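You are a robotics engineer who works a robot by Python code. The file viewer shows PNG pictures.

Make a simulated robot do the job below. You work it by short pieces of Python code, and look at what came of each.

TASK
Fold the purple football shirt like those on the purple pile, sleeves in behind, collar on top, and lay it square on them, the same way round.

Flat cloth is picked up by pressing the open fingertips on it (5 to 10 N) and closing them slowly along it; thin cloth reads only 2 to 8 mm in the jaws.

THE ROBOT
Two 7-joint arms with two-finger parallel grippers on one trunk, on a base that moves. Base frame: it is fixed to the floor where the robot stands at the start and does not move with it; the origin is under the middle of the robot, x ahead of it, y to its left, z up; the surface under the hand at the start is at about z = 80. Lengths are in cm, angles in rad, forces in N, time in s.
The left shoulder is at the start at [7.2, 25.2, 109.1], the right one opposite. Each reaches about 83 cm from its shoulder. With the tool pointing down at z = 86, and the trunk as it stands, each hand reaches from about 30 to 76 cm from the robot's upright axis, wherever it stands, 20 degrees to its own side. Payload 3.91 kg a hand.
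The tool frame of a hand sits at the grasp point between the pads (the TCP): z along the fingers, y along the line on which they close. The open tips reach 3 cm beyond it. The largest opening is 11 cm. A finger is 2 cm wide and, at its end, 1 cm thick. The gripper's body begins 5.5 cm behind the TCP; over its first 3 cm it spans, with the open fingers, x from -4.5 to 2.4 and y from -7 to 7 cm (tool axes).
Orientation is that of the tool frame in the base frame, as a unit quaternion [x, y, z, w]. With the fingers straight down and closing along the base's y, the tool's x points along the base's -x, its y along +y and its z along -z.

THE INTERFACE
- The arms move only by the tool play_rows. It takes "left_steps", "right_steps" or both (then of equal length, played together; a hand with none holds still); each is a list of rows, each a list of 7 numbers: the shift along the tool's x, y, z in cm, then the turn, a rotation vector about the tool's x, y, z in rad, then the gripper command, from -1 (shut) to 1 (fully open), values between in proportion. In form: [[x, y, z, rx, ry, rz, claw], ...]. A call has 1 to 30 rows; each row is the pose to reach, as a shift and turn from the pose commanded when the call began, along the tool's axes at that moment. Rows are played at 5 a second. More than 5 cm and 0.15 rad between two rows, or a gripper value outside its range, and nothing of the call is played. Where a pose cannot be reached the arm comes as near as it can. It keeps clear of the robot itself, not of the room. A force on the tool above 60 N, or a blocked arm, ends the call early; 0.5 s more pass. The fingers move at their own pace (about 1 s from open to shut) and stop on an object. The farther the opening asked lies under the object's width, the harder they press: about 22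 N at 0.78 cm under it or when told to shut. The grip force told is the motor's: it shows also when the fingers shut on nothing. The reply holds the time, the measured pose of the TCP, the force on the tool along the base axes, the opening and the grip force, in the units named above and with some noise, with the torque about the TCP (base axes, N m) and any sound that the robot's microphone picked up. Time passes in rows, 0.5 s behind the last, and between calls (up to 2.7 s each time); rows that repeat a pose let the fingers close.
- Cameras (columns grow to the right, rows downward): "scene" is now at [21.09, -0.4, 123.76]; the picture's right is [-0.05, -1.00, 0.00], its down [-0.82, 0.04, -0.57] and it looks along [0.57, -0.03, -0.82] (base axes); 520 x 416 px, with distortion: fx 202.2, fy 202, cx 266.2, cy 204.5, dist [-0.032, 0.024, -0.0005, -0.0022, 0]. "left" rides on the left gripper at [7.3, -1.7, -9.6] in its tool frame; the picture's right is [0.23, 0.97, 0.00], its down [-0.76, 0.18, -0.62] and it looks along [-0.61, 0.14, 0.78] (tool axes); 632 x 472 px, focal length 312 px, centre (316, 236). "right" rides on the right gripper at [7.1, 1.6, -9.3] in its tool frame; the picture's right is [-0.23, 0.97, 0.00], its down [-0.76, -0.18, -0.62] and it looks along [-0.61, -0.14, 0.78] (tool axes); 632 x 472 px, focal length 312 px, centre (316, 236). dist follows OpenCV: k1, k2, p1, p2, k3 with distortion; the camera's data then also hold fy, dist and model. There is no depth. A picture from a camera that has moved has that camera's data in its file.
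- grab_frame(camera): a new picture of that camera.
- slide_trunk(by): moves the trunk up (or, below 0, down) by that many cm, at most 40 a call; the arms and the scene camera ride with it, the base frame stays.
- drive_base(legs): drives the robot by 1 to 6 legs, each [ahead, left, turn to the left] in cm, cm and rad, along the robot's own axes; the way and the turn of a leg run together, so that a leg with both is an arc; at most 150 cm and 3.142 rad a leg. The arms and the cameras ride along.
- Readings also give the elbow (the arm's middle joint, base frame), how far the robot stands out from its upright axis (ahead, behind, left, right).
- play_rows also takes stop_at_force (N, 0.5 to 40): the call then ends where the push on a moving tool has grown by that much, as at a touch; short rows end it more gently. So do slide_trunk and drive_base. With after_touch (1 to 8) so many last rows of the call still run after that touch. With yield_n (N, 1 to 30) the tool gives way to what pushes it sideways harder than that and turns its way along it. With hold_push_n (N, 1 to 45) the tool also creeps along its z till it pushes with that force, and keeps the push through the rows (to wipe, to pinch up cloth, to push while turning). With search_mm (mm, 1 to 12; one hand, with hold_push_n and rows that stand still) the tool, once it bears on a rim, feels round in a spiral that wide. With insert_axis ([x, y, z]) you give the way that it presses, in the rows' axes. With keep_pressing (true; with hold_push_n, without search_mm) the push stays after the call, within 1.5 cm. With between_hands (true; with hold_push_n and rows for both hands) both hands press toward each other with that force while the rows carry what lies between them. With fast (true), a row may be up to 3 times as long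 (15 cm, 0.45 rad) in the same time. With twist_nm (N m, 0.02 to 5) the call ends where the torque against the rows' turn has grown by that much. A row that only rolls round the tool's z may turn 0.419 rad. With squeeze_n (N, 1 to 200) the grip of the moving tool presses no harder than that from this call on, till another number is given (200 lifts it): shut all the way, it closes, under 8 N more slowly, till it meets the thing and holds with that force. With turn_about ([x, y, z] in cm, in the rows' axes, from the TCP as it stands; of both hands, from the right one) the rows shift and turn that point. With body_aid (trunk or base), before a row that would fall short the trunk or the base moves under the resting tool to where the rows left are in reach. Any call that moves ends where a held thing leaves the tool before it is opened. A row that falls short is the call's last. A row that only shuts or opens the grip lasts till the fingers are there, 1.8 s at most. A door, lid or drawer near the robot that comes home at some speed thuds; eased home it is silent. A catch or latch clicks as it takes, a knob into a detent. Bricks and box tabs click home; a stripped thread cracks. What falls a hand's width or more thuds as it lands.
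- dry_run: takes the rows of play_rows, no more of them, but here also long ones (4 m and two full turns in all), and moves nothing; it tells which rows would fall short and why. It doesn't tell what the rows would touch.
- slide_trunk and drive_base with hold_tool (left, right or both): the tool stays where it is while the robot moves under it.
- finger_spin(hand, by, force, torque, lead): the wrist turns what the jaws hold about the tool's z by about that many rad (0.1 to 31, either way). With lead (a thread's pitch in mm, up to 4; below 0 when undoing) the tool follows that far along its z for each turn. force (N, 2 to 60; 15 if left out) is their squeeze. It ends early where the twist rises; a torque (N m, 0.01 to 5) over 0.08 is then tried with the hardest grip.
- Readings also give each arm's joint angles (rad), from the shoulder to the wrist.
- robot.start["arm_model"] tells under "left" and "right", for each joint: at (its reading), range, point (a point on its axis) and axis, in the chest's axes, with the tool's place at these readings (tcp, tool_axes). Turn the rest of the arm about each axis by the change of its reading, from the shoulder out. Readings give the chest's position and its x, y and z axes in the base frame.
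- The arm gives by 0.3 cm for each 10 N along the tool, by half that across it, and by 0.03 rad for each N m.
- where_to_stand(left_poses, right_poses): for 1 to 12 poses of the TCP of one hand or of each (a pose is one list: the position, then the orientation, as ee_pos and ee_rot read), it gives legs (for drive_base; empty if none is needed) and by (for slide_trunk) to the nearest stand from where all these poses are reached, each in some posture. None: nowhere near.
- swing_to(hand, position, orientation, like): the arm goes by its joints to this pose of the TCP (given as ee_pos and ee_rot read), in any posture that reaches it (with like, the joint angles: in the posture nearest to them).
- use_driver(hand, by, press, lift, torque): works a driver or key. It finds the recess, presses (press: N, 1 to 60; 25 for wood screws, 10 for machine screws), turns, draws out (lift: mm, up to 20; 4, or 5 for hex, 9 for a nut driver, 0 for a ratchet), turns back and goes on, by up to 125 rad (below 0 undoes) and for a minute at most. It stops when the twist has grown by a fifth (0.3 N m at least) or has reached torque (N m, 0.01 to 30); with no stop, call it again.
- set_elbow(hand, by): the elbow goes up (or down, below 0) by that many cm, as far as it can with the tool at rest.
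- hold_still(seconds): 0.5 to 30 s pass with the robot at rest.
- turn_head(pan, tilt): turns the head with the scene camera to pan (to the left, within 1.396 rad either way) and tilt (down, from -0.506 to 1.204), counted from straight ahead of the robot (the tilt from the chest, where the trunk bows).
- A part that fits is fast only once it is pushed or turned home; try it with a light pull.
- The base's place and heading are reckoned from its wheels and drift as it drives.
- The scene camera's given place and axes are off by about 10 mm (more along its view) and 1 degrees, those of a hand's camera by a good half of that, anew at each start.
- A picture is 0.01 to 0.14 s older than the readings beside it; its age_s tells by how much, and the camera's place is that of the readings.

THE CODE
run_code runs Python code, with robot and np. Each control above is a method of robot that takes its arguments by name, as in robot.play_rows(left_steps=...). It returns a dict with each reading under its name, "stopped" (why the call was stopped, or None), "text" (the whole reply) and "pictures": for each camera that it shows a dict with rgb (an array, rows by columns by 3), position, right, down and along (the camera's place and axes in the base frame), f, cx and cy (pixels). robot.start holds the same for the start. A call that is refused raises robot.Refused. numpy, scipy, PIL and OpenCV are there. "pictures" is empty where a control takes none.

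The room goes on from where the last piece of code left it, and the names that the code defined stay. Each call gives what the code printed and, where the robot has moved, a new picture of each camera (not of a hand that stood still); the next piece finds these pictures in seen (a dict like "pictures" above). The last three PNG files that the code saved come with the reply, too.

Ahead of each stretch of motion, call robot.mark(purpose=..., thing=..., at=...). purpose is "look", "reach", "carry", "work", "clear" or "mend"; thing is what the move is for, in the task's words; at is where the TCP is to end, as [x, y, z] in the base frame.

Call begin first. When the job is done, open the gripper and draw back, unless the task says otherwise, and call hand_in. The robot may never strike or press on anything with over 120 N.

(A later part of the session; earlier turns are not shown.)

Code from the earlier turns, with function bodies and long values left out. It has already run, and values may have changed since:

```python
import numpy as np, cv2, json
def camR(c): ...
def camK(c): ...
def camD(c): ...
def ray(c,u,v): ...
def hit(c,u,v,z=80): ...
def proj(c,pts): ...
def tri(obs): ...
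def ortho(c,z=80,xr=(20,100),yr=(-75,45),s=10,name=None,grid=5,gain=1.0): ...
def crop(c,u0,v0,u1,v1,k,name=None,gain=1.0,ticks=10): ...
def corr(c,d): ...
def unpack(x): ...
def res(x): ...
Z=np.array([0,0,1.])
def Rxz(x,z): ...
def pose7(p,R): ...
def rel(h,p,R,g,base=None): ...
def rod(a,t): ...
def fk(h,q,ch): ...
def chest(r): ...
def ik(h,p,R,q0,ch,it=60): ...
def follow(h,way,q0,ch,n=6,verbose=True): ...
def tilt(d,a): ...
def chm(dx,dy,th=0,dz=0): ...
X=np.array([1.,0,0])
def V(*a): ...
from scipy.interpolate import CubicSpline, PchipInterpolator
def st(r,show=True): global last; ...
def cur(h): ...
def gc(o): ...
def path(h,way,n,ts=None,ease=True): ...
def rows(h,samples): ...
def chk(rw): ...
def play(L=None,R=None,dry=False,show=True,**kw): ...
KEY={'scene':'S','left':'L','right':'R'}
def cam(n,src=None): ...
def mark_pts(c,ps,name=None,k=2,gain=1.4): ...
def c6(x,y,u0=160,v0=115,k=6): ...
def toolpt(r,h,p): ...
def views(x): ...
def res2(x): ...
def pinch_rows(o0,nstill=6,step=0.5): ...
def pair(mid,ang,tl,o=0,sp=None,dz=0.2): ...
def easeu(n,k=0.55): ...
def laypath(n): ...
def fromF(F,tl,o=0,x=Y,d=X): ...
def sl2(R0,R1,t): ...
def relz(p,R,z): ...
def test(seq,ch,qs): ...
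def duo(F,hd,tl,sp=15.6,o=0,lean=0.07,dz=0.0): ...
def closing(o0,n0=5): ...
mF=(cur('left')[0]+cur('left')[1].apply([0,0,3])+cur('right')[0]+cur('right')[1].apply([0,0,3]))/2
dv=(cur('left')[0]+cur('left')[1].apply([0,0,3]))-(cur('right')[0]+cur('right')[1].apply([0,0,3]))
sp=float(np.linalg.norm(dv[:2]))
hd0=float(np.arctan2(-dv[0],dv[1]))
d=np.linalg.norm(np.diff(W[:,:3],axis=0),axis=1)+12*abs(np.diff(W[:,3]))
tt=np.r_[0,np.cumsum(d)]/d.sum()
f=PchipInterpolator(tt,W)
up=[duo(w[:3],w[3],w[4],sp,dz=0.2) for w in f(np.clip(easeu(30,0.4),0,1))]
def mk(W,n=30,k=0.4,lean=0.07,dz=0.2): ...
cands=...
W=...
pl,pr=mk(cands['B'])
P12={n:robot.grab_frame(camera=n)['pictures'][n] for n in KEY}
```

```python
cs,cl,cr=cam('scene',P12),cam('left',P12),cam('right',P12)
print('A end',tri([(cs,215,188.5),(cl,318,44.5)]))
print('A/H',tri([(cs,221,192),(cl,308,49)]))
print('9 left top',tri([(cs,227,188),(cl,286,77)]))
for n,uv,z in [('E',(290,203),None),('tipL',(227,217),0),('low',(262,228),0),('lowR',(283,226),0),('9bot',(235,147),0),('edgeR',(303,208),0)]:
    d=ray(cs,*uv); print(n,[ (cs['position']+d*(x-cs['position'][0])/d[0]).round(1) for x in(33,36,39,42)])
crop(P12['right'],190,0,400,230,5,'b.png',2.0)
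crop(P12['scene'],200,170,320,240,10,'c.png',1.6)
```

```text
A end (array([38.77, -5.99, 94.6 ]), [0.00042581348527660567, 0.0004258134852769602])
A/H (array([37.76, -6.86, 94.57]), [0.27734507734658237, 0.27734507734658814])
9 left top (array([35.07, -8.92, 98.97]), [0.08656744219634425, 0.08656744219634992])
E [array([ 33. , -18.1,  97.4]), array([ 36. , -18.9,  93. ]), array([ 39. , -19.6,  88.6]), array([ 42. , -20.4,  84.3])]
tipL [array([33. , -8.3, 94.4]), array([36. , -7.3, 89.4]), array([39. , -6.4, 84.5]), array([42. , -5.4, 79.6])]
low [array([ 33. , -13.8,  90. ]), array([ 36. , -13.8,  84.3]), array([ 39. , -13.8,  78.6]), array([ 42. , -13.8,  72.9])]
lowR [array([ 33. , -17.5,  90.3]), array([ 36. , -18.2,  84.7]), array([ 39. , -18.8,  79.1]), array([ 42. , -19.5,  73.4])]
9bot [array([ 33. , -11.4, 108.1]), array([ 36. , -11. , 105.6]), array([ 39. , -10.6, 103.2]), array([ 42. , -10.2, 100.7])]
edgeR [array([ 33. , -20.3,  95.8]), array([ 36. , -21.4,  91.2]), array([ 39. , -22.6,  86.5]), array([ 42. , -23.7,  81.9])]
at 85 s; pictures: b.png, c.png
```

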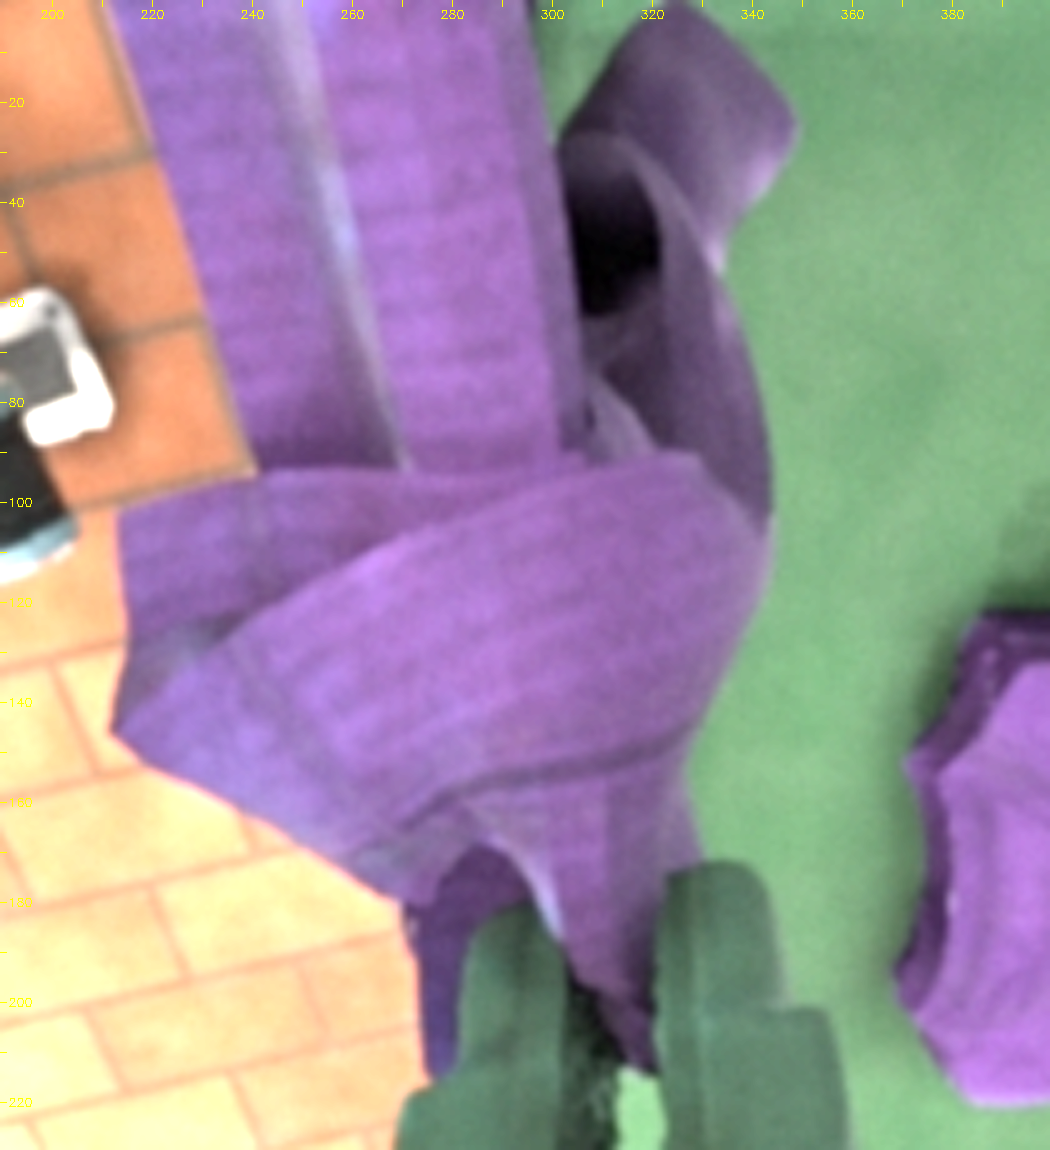

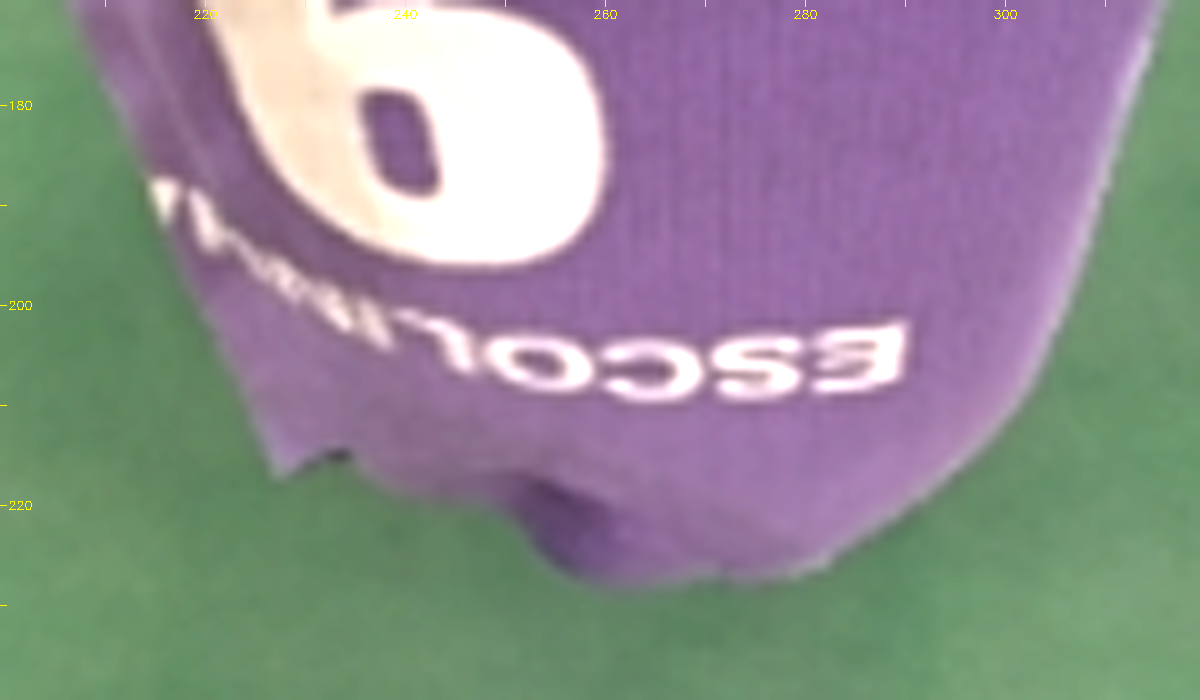

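```python
robot.mark(purpose='work',thing='purple football shirt',at=list(map(float,cur('left')[0]-13.5*X)))
r=st(robot.drive_base(legs=[[-13.5,0,0]]))
P13={n:robot.grab_frame(camera=n)['pictures'][n] for n in KEY}
crop(P13['scene'],180,100,360,270,6,'c.png',1.5)
crop(P13['left'],200,0,450,280,4,'a.png',1.6)
crop(P13['right'],190,0,400,230,5,'b.png',2.0)
```

```text
t 87.5 stopped None base [-19.69, -13.93, -0.001] chest [-13.9, -13.93, 110.03]
  left [ 23.16  -5.99 129.36] F [-0.1, -0.4, -0.5] gap 0.65 gf 17.7 q [ 2.81  0.32 -1.33  1.33  2.14 -2.02 -0.42]
  right [ 21.85 -21.19 128.94] F [0.1, -0.2, -0.1] gap 0.69 gf 2.7 q [ 2.97  0.3  -1.55  1.36 -0.88  1.95 -0.29]
at 90 s; pictures: scene, right, left, c.png, a.png, b.png
```

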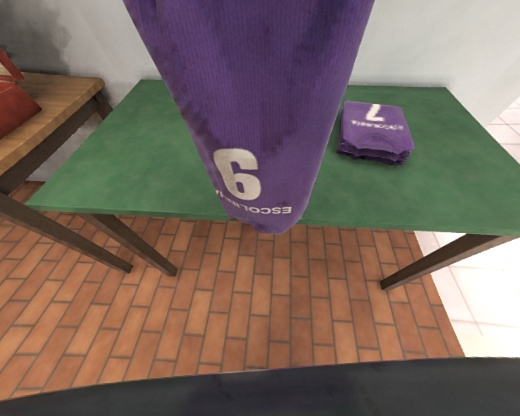

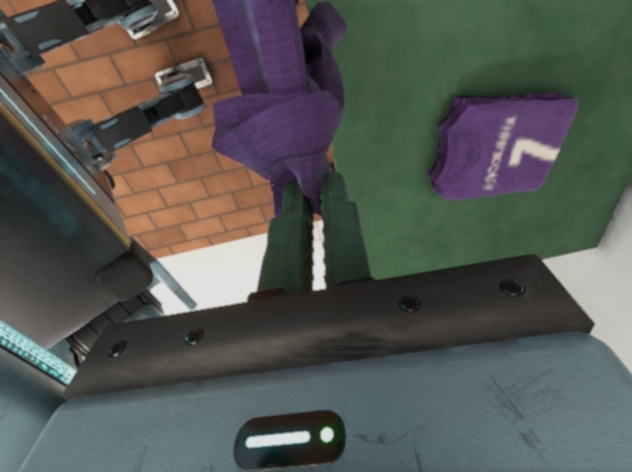

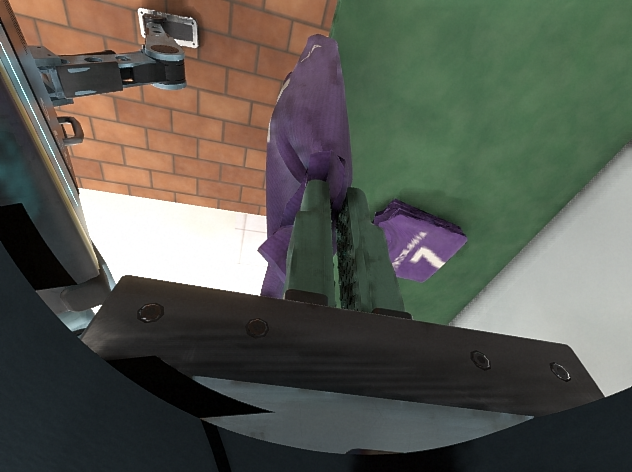

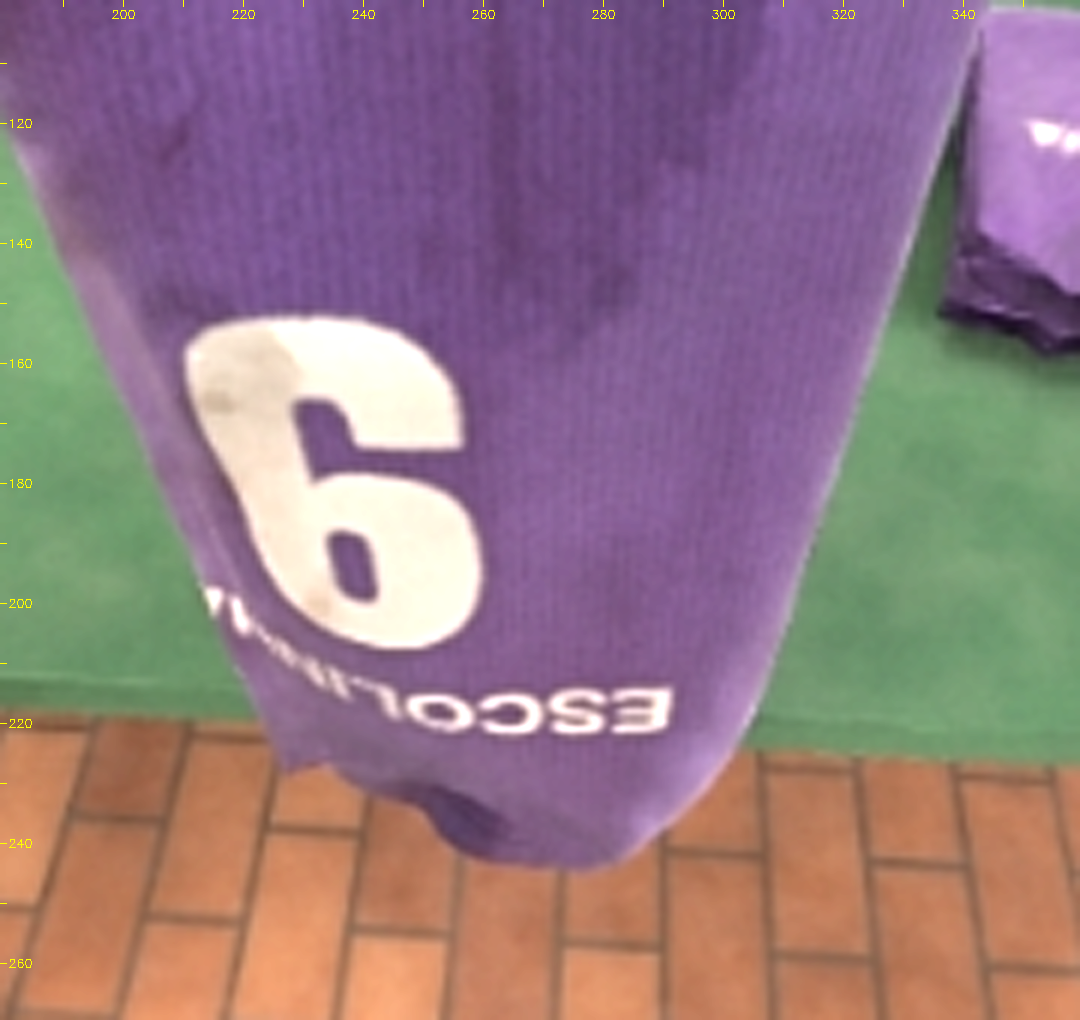

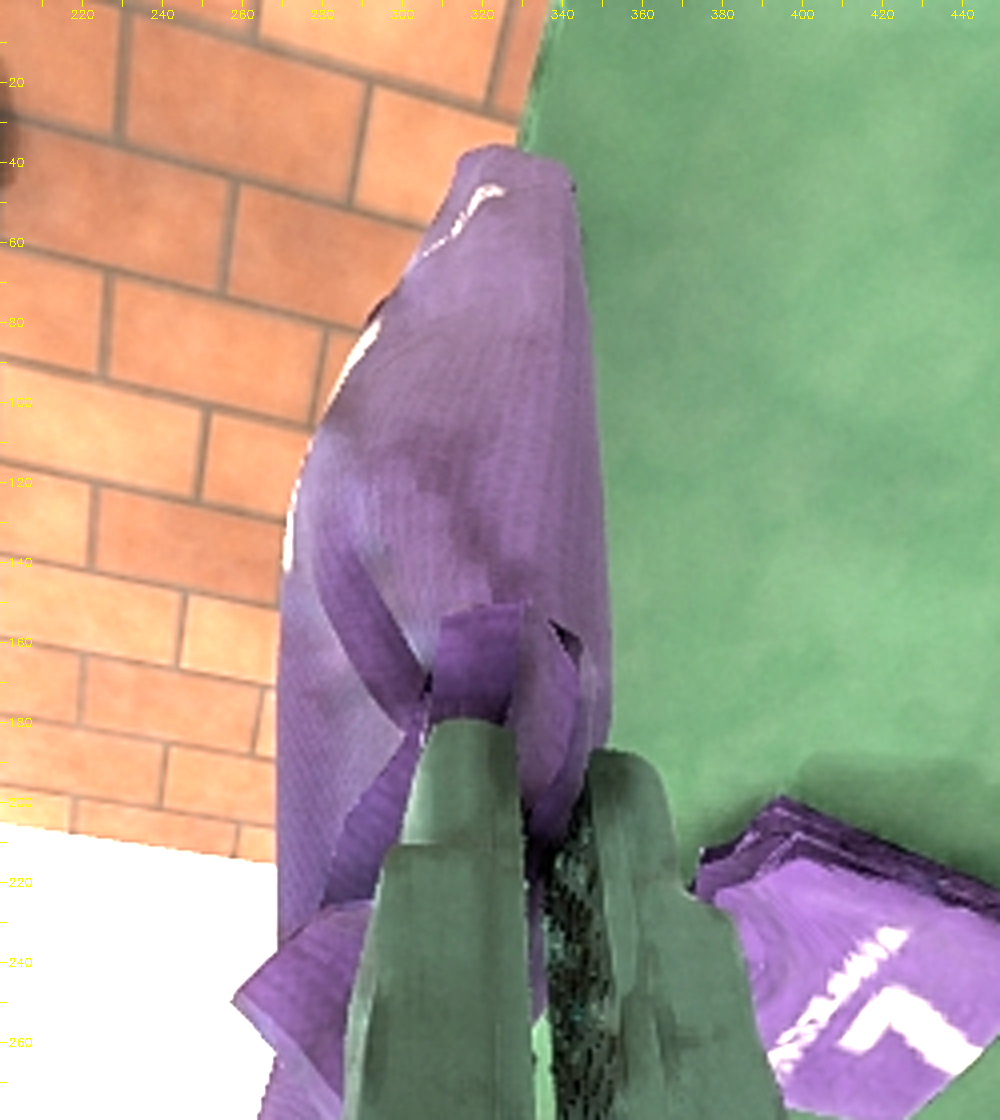

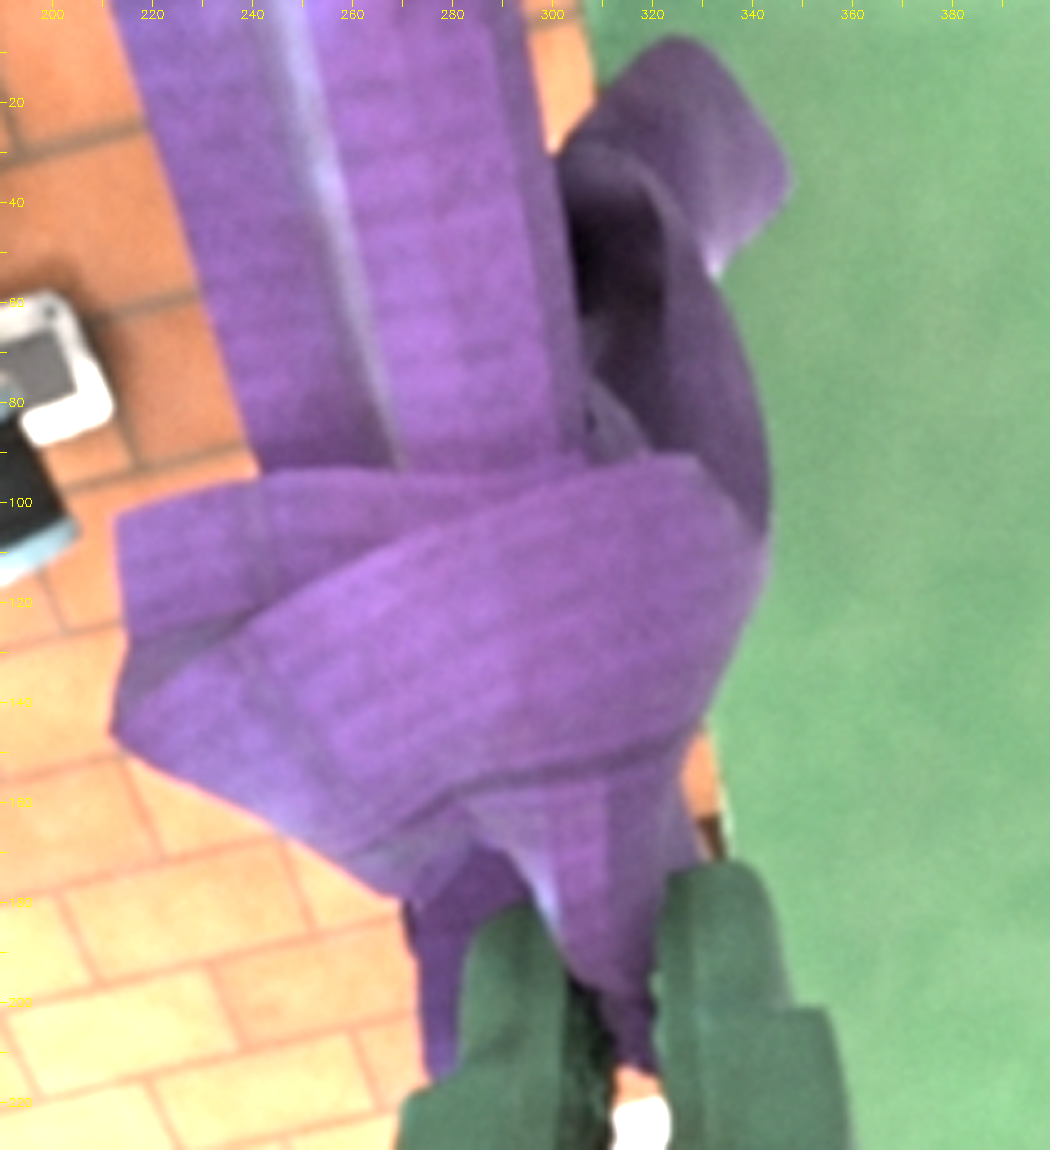

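```python
def midF():
    a=cur('left')[0]+cur('left')[1].apply([0,0,3]); b=cur('right')[0]+cur('right')[1].apply([0,0,3]); return (a+b)/2,a-b
m,dv=midF(); print(m,dv)
W=[(*m,-0.1,0.1),(21.9,-13.6,122.5,-0.1,0.08),(22.8,-13.7,119.8,-0.1,0.08),(30,-14.3,118.5,-0.1,0.2),(39,-15.2,112.8,-0.1,0.28),(48.3,-16.1,104,-0.1,0.2)]
pl,pr=mk(W,22)
t=play(pl,pr,dry=True)
if 'every row' in t:
    robot.mark(purpose='work',thing='purple football shirt',at=list(map(float,pl[-1][0])))
    r=play(pl,pr)
    P14={n:robot.grab_frame(camera=n)['pictures'][n] for n in KEY}
    crop(P14['scene'],180,60,360,270,5,'c.png',1.5)
```

```text
[ 22.79 -13.71 126.17] [ 1.29 15.02  0.43]
{'left_steps': (np.float64(2.15), np.float64(0.042)), 'right_steps': (np.float64(2.15), np.float64(0.042))}
right hand would fall short: row 1, 2, 3, 4, 5, 6 (row 1: the arm would meet the robot's body; short by 1.2 cm and 0.017 rad; another posture of the arm reaches the last pose; with body_aid the robot looks for a place from which the rows are in reach)
at 92 s; pictures: scene
```

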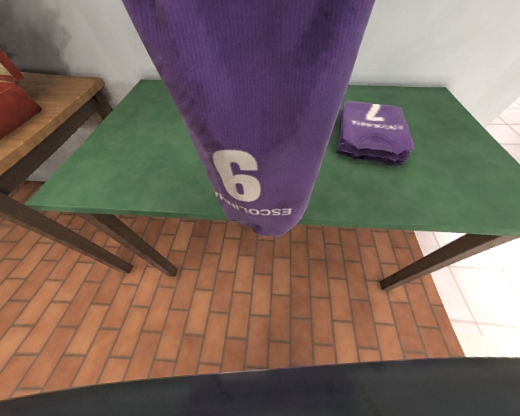

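```python
for x1,x2,tl in[(22.8,23.0,0.1),(23.0,23.4,0.05),(23.3,23.8,0.1),(22.8,23.0,0.0)]:
    W=[(*m,-0.09,0.1),(x1,-13.7,122.5,-0.09,tl),(x2,-13.7,119.8,-0.09,tl),(30,-14.3,118.5,-0.1,0.2),(39,-15.2,112.8,-0.1,0.28),(48.3,-16.1,104,-0.1,0.2)]
    pl,pr=mk(W,22); t=play(pl,pr,dry=True)
    if 'every row' in t: break
print(x1,x2,tl)
```

```text
{'left_steps': (np.float64(2.32), np.float64(0.034)), 'right_steps': (np.float64(2.27), np.float64(0.034))}
right hand would fall short: row 1, 2, 3, 4, 5, 6 (row 1: the arm would meet the robot's body; short by 0.7 cm and 0.0 rad; another posture of the arm reaches the last pose; with body_aid the robot looks for a place from which the rows are in reach)
{'left_steps': (np.float64(2.16), np.float64(0.052)), 'right_steps': (np.float64(2.11), np.float64(0.052))}
right hand would fall short: row 4 (row 4: the arm would meet the robot's body; short by 0.3 cm and 0.0 rad; another posture of the arm reaches the last pose; with body_aid the robot looks for a place from which the rows are in reach)
{'left_steps': (np.float64(2.14), np.float64(0.036)), 'right_steps': (np.float64(2.09), np.float64(0.036))}
right hand would fall short: row 3, 4, 5, 6 (row 3: the arm would meet the robot's body; short by 0.5 cm and 0.0 rad; another posture of the arm reaches the last pose; with body_aid the robot looks for a place from which the rows are in reach)
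{'left_steps': (np.float64(2.22), np.float64(0.068)), 'right_steps': (np.float64(2.17), np.float64(0.068))}
every row is in reach
22.8 23.0 0.0
at 92 s; pictures: scene
```

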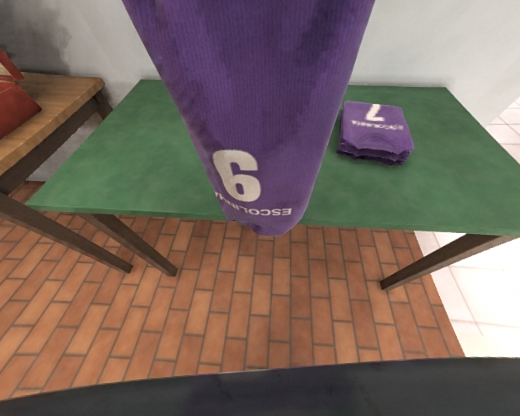

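```python
robot.mark(purpose='work',thing='purple football shirt',at=list(map(float,pl[-1][0])))
r=play(pl,pr)
P14={n:robot.grab_frame(camera=n)['pictures'][n] for n in KEY}
crop(P14['scene'],190,70,350,250,6,'c.png',1.5)
crop(P14['left'],0,0,450,300,3,'a.png',1.6)
```

```text
t 96.7 stopped None base [-19.72, -13.92, -0.001] chest [-14.0, -13.93, 110.0]
  left [ 48.33  -8.24 107.18] F [-0.2, -0.5, -0.6] gap 0.65 gf 17.9 q [ 2.38  0.06 -1.53  0.73  1.66 -1.6  -0.99]
  right [ 46.79 -23.71 106.82] F [-0.1, 0.4, 0.2] gap 0.69 gf 3.0 q [ 2.48  0.17 -1.76  0.93 -1.35  1.56 -0.73]
at 97 s; pictures: scene, right, left, c.png, a.png
```

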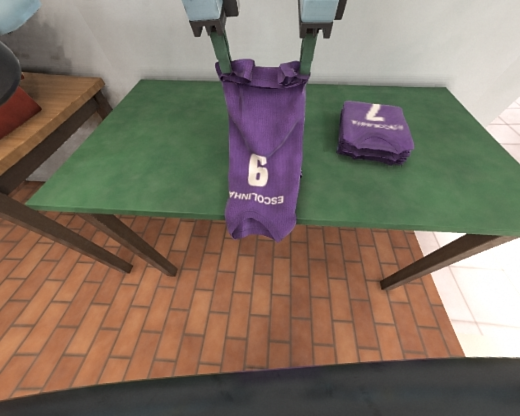

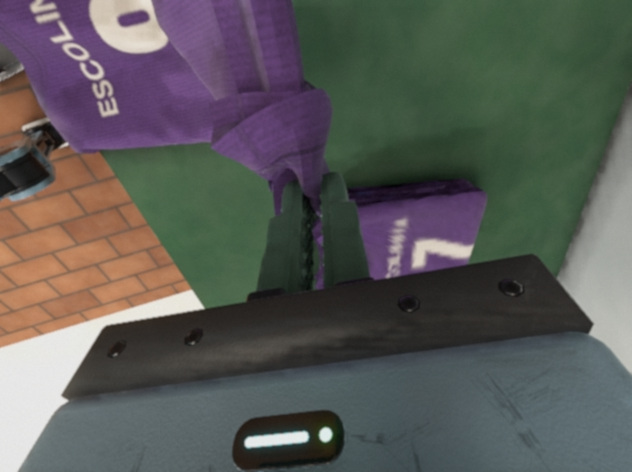

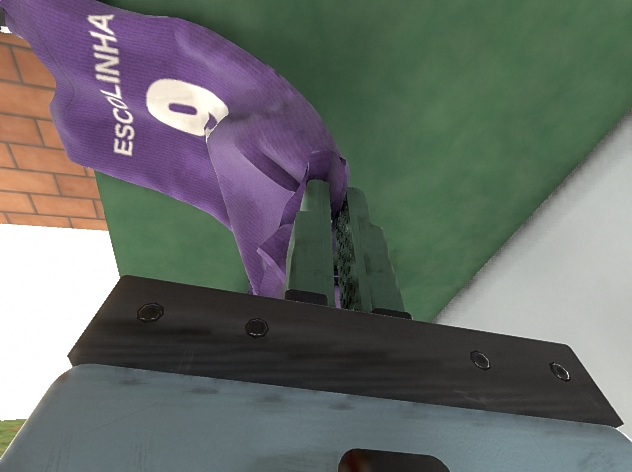

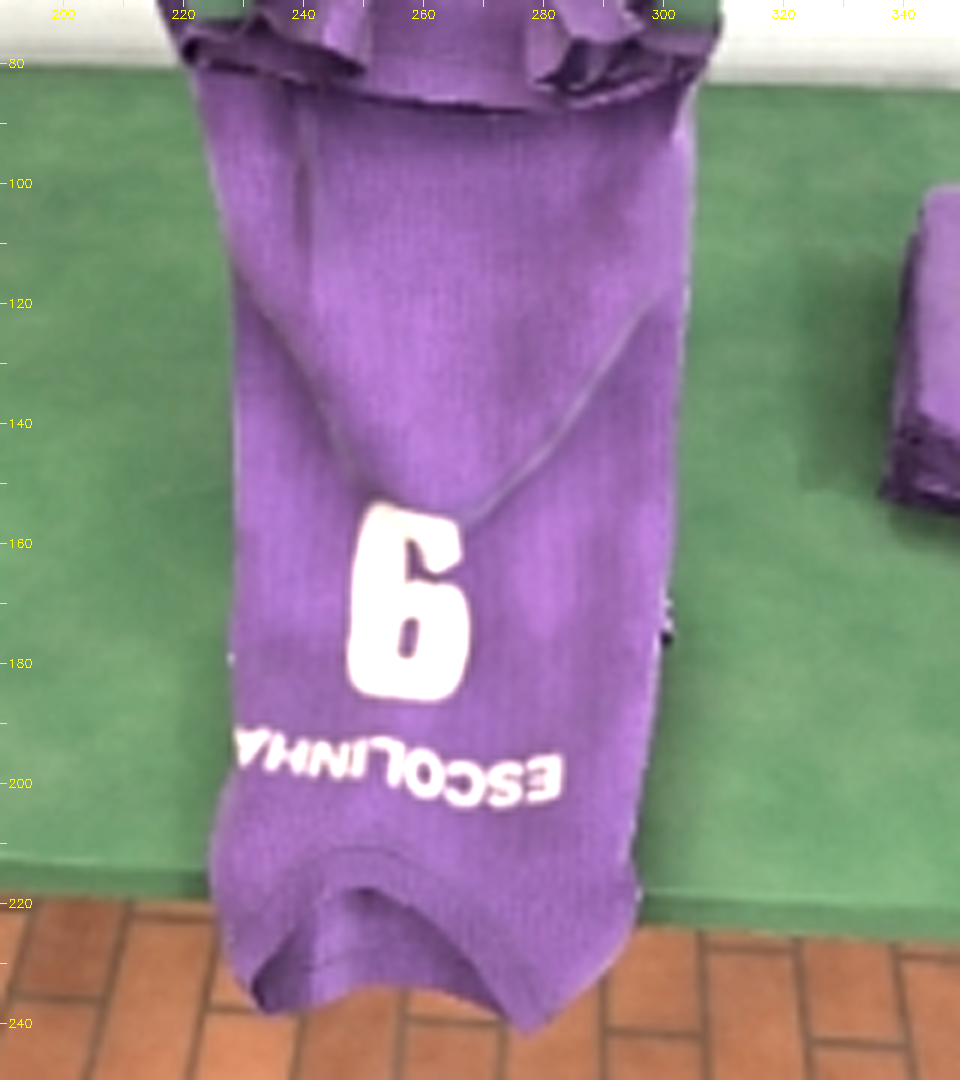

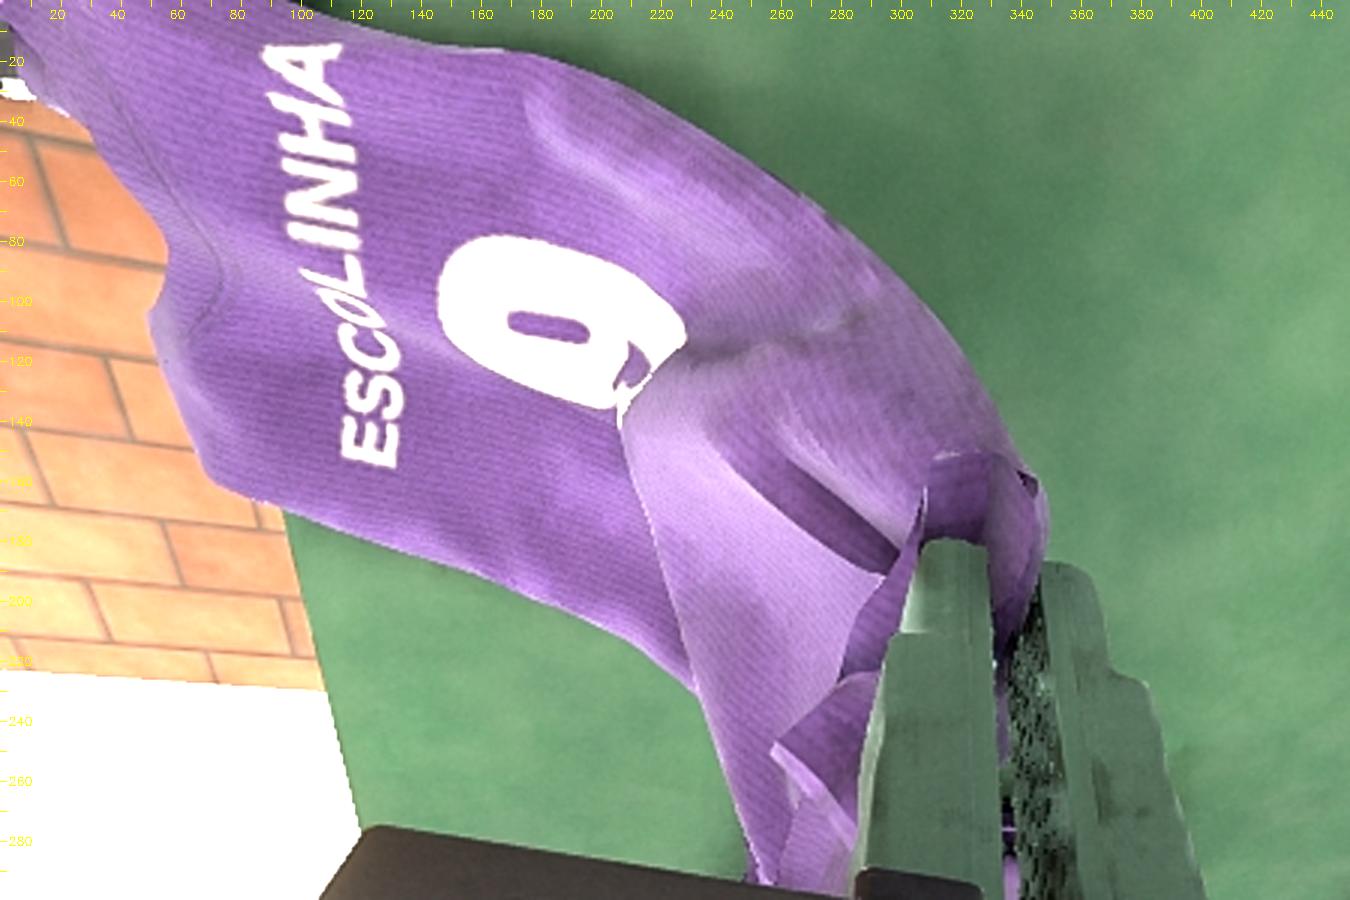

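```python
robot.mark(purpose='work',thing='purple football shirt',at=list(map(float,cur('left')[0])))
r=st(robot.drive_base(legs=[[28,-1.5,0]],hold_tool='both')); print(r['text'][:300])
m,dv=midF(); print(m,dv)
W=[(*m,-0.1,0.2),(56,-16.9,99.5,-0.1,0.15),(64.5,-17.7,92,-0.1,0.1),(71.5,-18.4,85.2,-0.1,0.05),(75,-18.8,81.3,-0.1,0.02)]
pl,pr=mk(W,18); t=play(pl,pr,dry=True)
```

```text
t 103.3 stopped None base [7.93, -15.42, -0.002] chest [13.93, -15.36, 110.07]
  left [ 48.36  -8.02 107.18] F [-0.3, -0.4, -0.3] gap 0.65 gf 17.3 q [ 2.53  0.54 -1.47  2.1   1.85 -1.57 -0.08]
  right [ 46.8  -23.55 106.8 ] F [0.1, 0.5, 0.1] gap 0.69 gf 2.8 q [ 2.74  0.5  -1.67  2.13 -1.19  1.49  0.11]
t: 103.3
left_ee_pos: [48.36, -8.02, 107.18]
left_ee_rot: [0.738, 0.666, 0.041, 0.099]
left_contact_force: [-0.3, -0.4, -0.3]
left_moment: [-0.01, 0.02, 0.02]
left_finger_gap: 0.65
left_gripper_force: 17.3
left_joint angles: [2.527, 0.536, -1.466, 2.098, 1.854, -1.569, -0.08]
left_elbow: [43.02, 24.
[ 48.16 -15.95 104.05] [ 1.55 15.3   0.39]
{'left_steps': (np.float64(2.45), np.float64(0.012)), 'right_steps': (np.float64(2.45), np.float64(0.012))}
every row is in reach
at 104 s; pictures: scene
```

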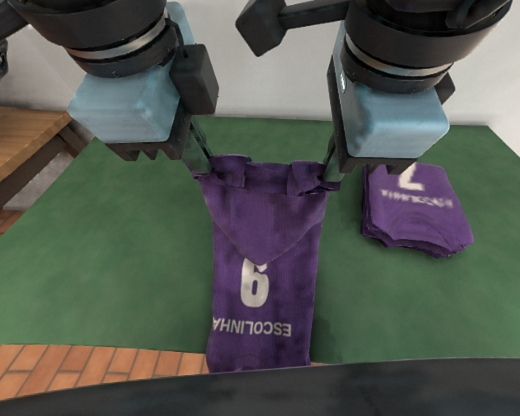

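```python
robot.mark(purpose='work',thing='purple football shirt',at=list(map(float,pl[-1][0])))
r=play(pl,pr)
P15={n:robot.grab_frame(camera=n)['pictures'][n] for n in KEY}
ortho(cam('scene',P15),81,(25,85),(-42,5),18,'c.png',gain=1.5)
crop(P15['left'],0,0,450,330,3,'a.png',1.6)
crop(P15['right'],0,0,450,330,3,'b.png',2.0)
```

```text
t 107.9 stopped None base [7.92, -15.42, -0.002] chest [13.88, -15.33, 110.06]
  left [ 75.63 -10.95  84.57] F [-0.7, -0.3, 1.6] gap 0.65 gf 17.3 q [ 2.03 -0.04 -1.65  0.58  1.64 -1.42 -1.06]
  right [ 74.13 -26.47  84.2 ] F [-0.4, 0.4, 0.3] gap 0.71 gf 3.3 q [ 2.1   0.19 -1.81  0.91 -1.44  1.37 -0.76]
at 108 s; pictures: scene, right, left, c.png, a.png, b.png
```

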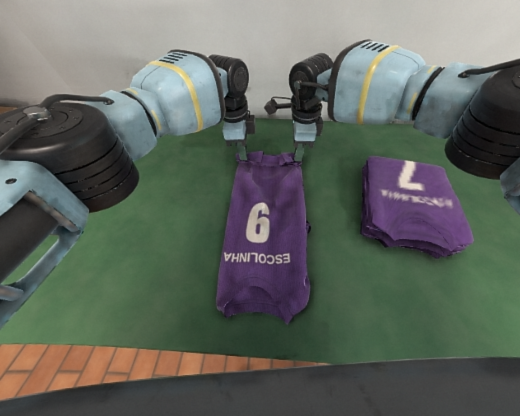

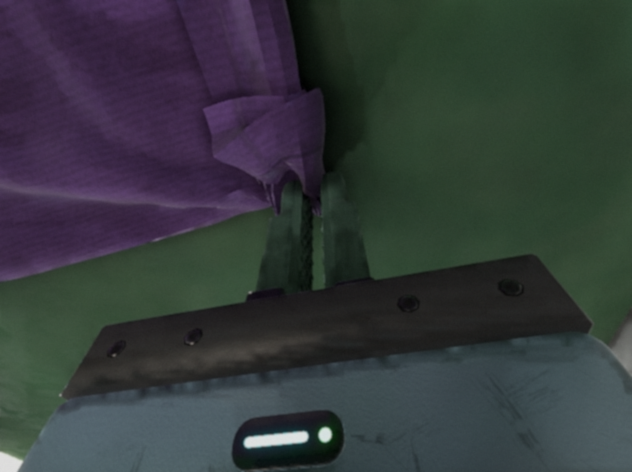

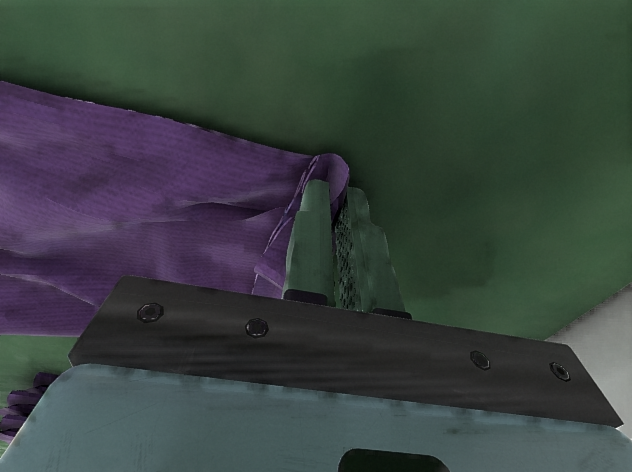

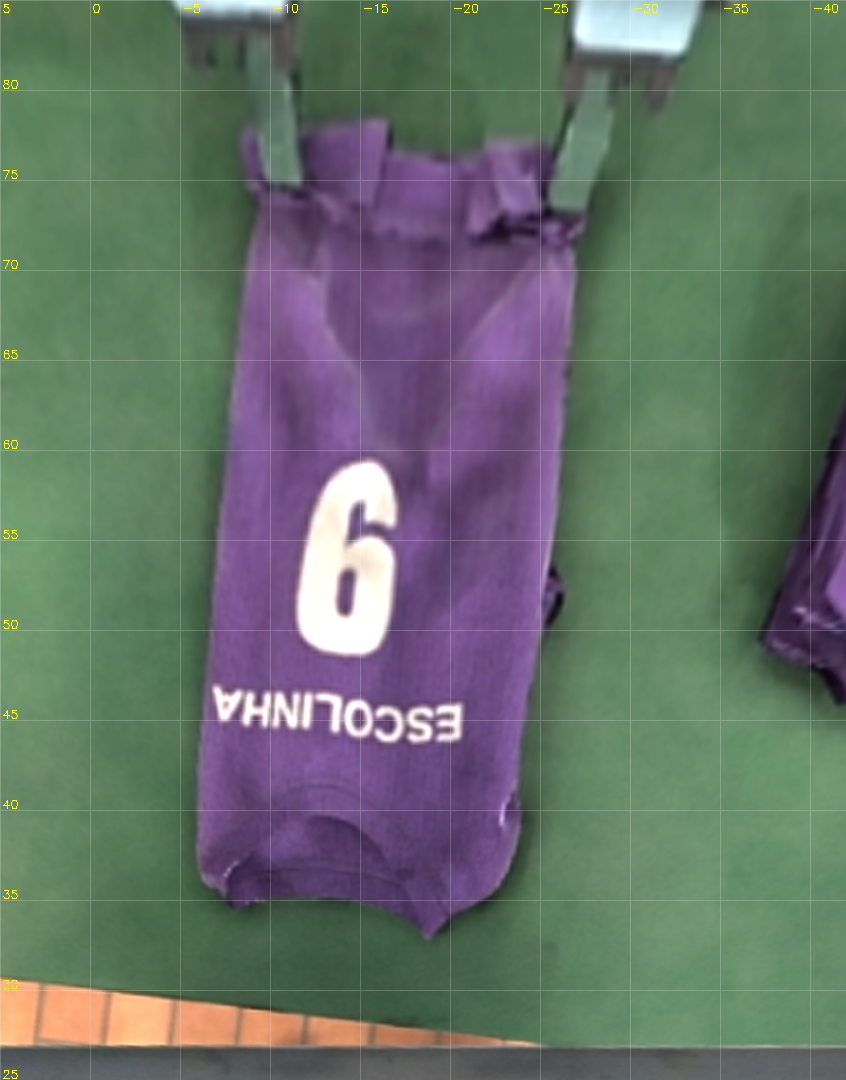

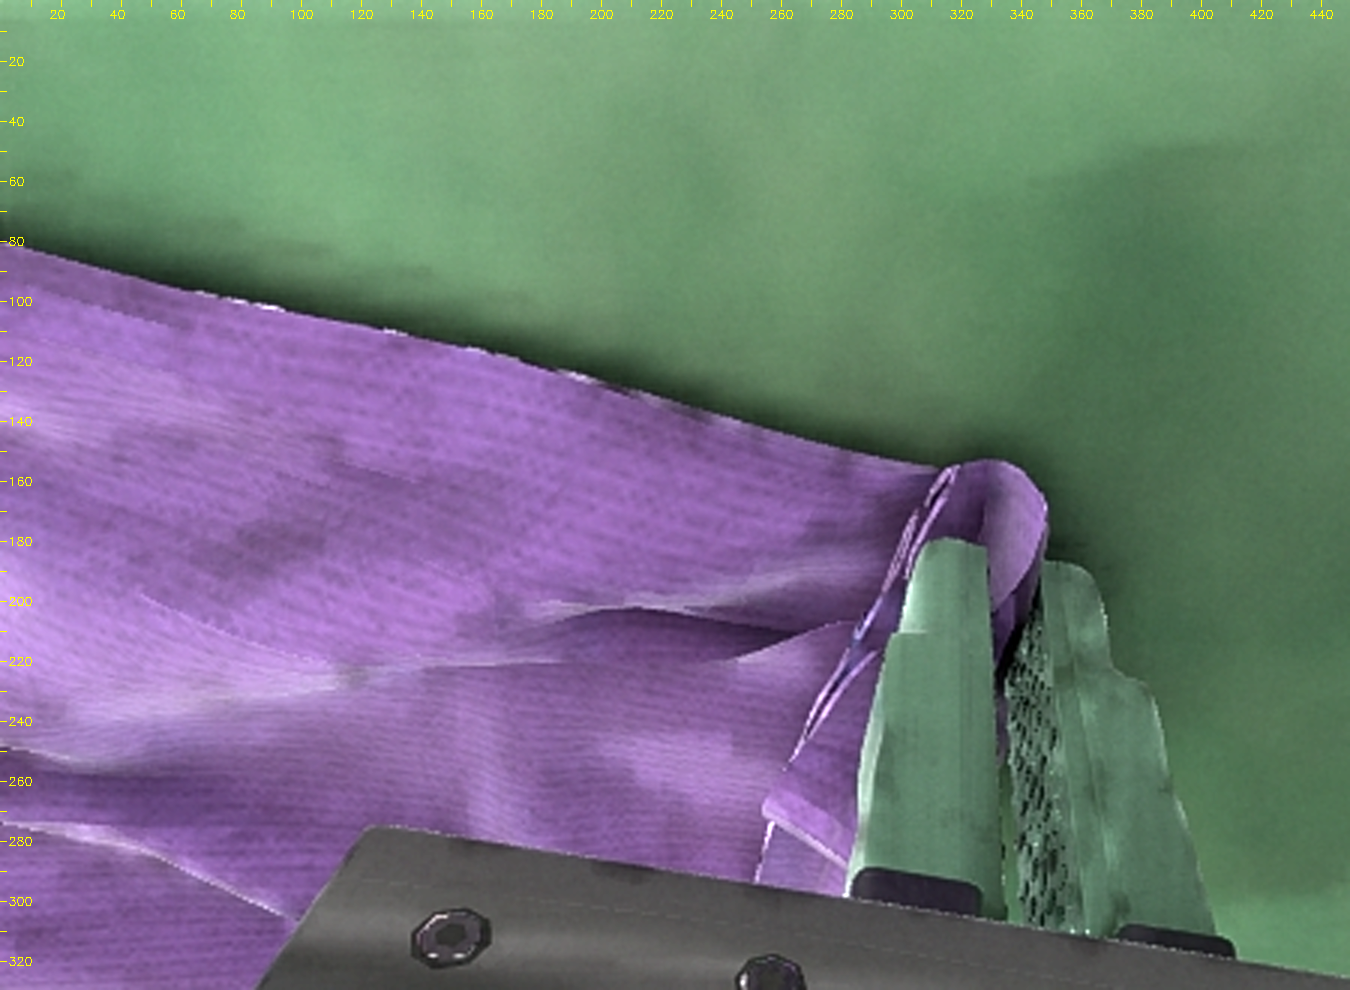

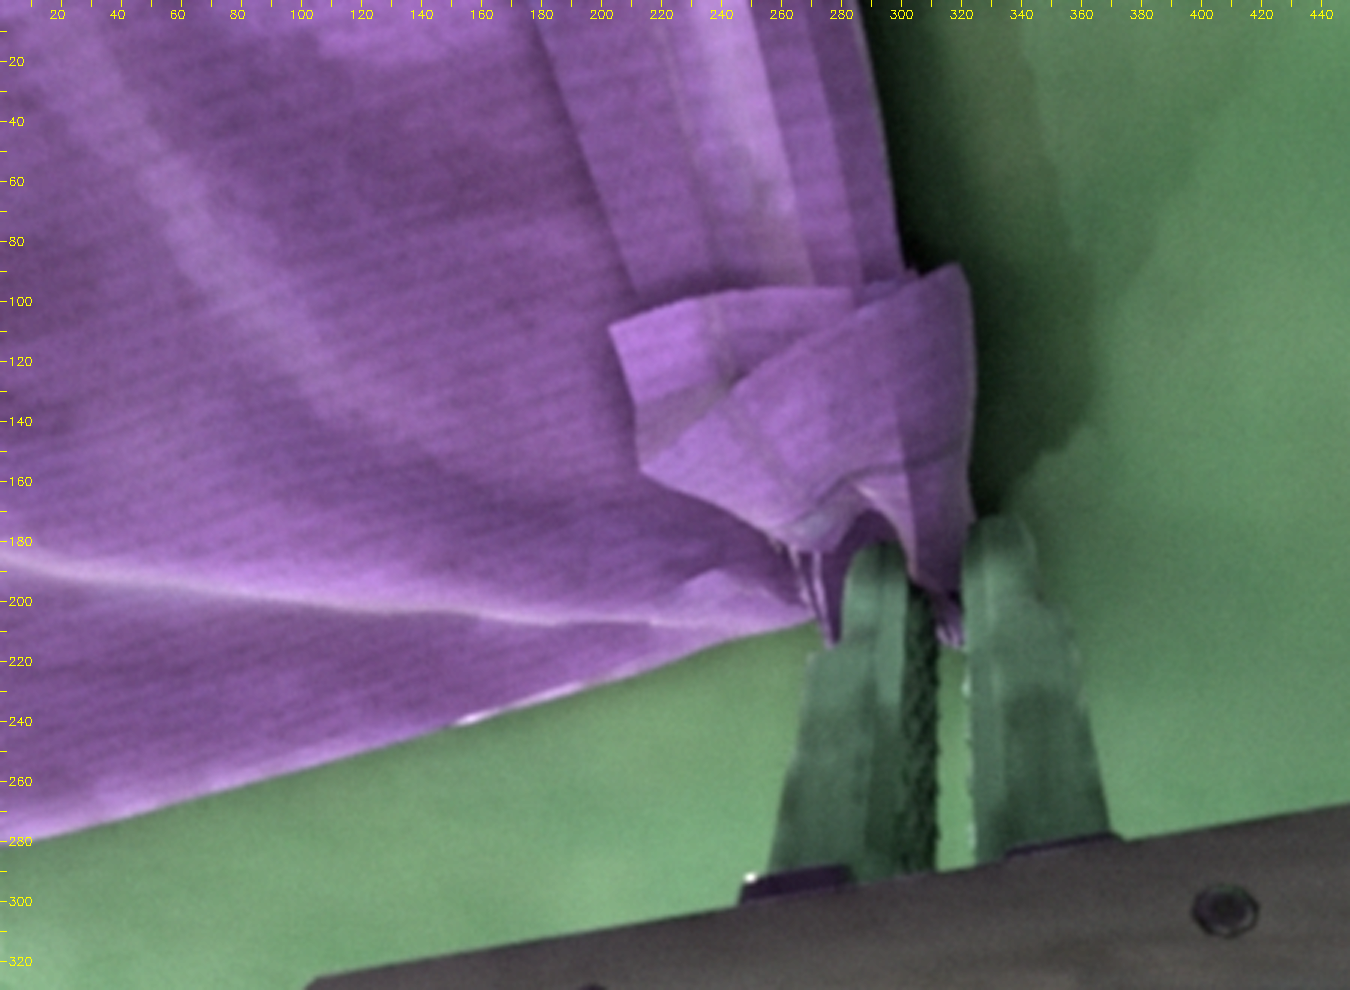

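```python
m,dv=midF(); print(m,dv); d0=V(np.cos(-.1),np.sin(-.1),0)
seq=[(0.6,0.2,.05,2.0),(1.3,0.9,.12,3.2),(2.2,1.5,.2,4),(3.2,1.5,.27,4),(3.7,1.2,.3,4),(3.7,0.7,.3,4),(3.7,0.35,.3,4),(3.7,0.1,.3,4)]
q=[duo(m+a*d0+b*Z,-.1,tl,sp,o) for a,b,tl,o in seq]
q=[((a[0]+.2*Z,a[1],a[2]),(b[0]-.2*Z,b[1],b[2])) for a,b in q]
pl=[a for a,b in q]; pr=[b for a,b in q]
t=play(pl,pr,dry=True)
if 'every row' in t:
    robot.mark(purpose='work',thing='purple football shirt',at=list(map(float,pl[-1][0])))
    r=play(pl,pr,stop_at_force=9)
    P16={n:robot.grab_frame(camera=n)['pictures'][n] for n in KEY}
    crop(P16['left'],100,60,450,330,3,'a.png',1.6)
    crop(P16['right'],100,0,450,280,3,'b.png',2.0)
```

```text
[ 74.93 -18.82  81.39] [ 1.48 15.3   0.38]
{'left_steps': (np.float64(0.87), np.float64(0.08)), 'right_steps': (np.float64(0.87), np.float64(0.08))}
every row is in reach
t 110.3 stopped None base [7.92, -15.42, -0.002] chest [13.9, -15.35, 110.11]
  left [ 78.58 -11.23  84.59] F [-0.4, -0.2, 1.7] gap 3.95 gf 0.1 q [ 2.05  0.07 -1.72  0.83  1.5  -1.15 -0.89]
  right [ 76.97 -26.75  84.1 ] F [0.1, 0.1, 0.7] gap 4.03 gf 0.0 q [ 2.13  0.24 -1.88  1.08 -1.66  1.15 -0.57]
at 113 s; pictures: scene, right, left, a.png, b.png
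```

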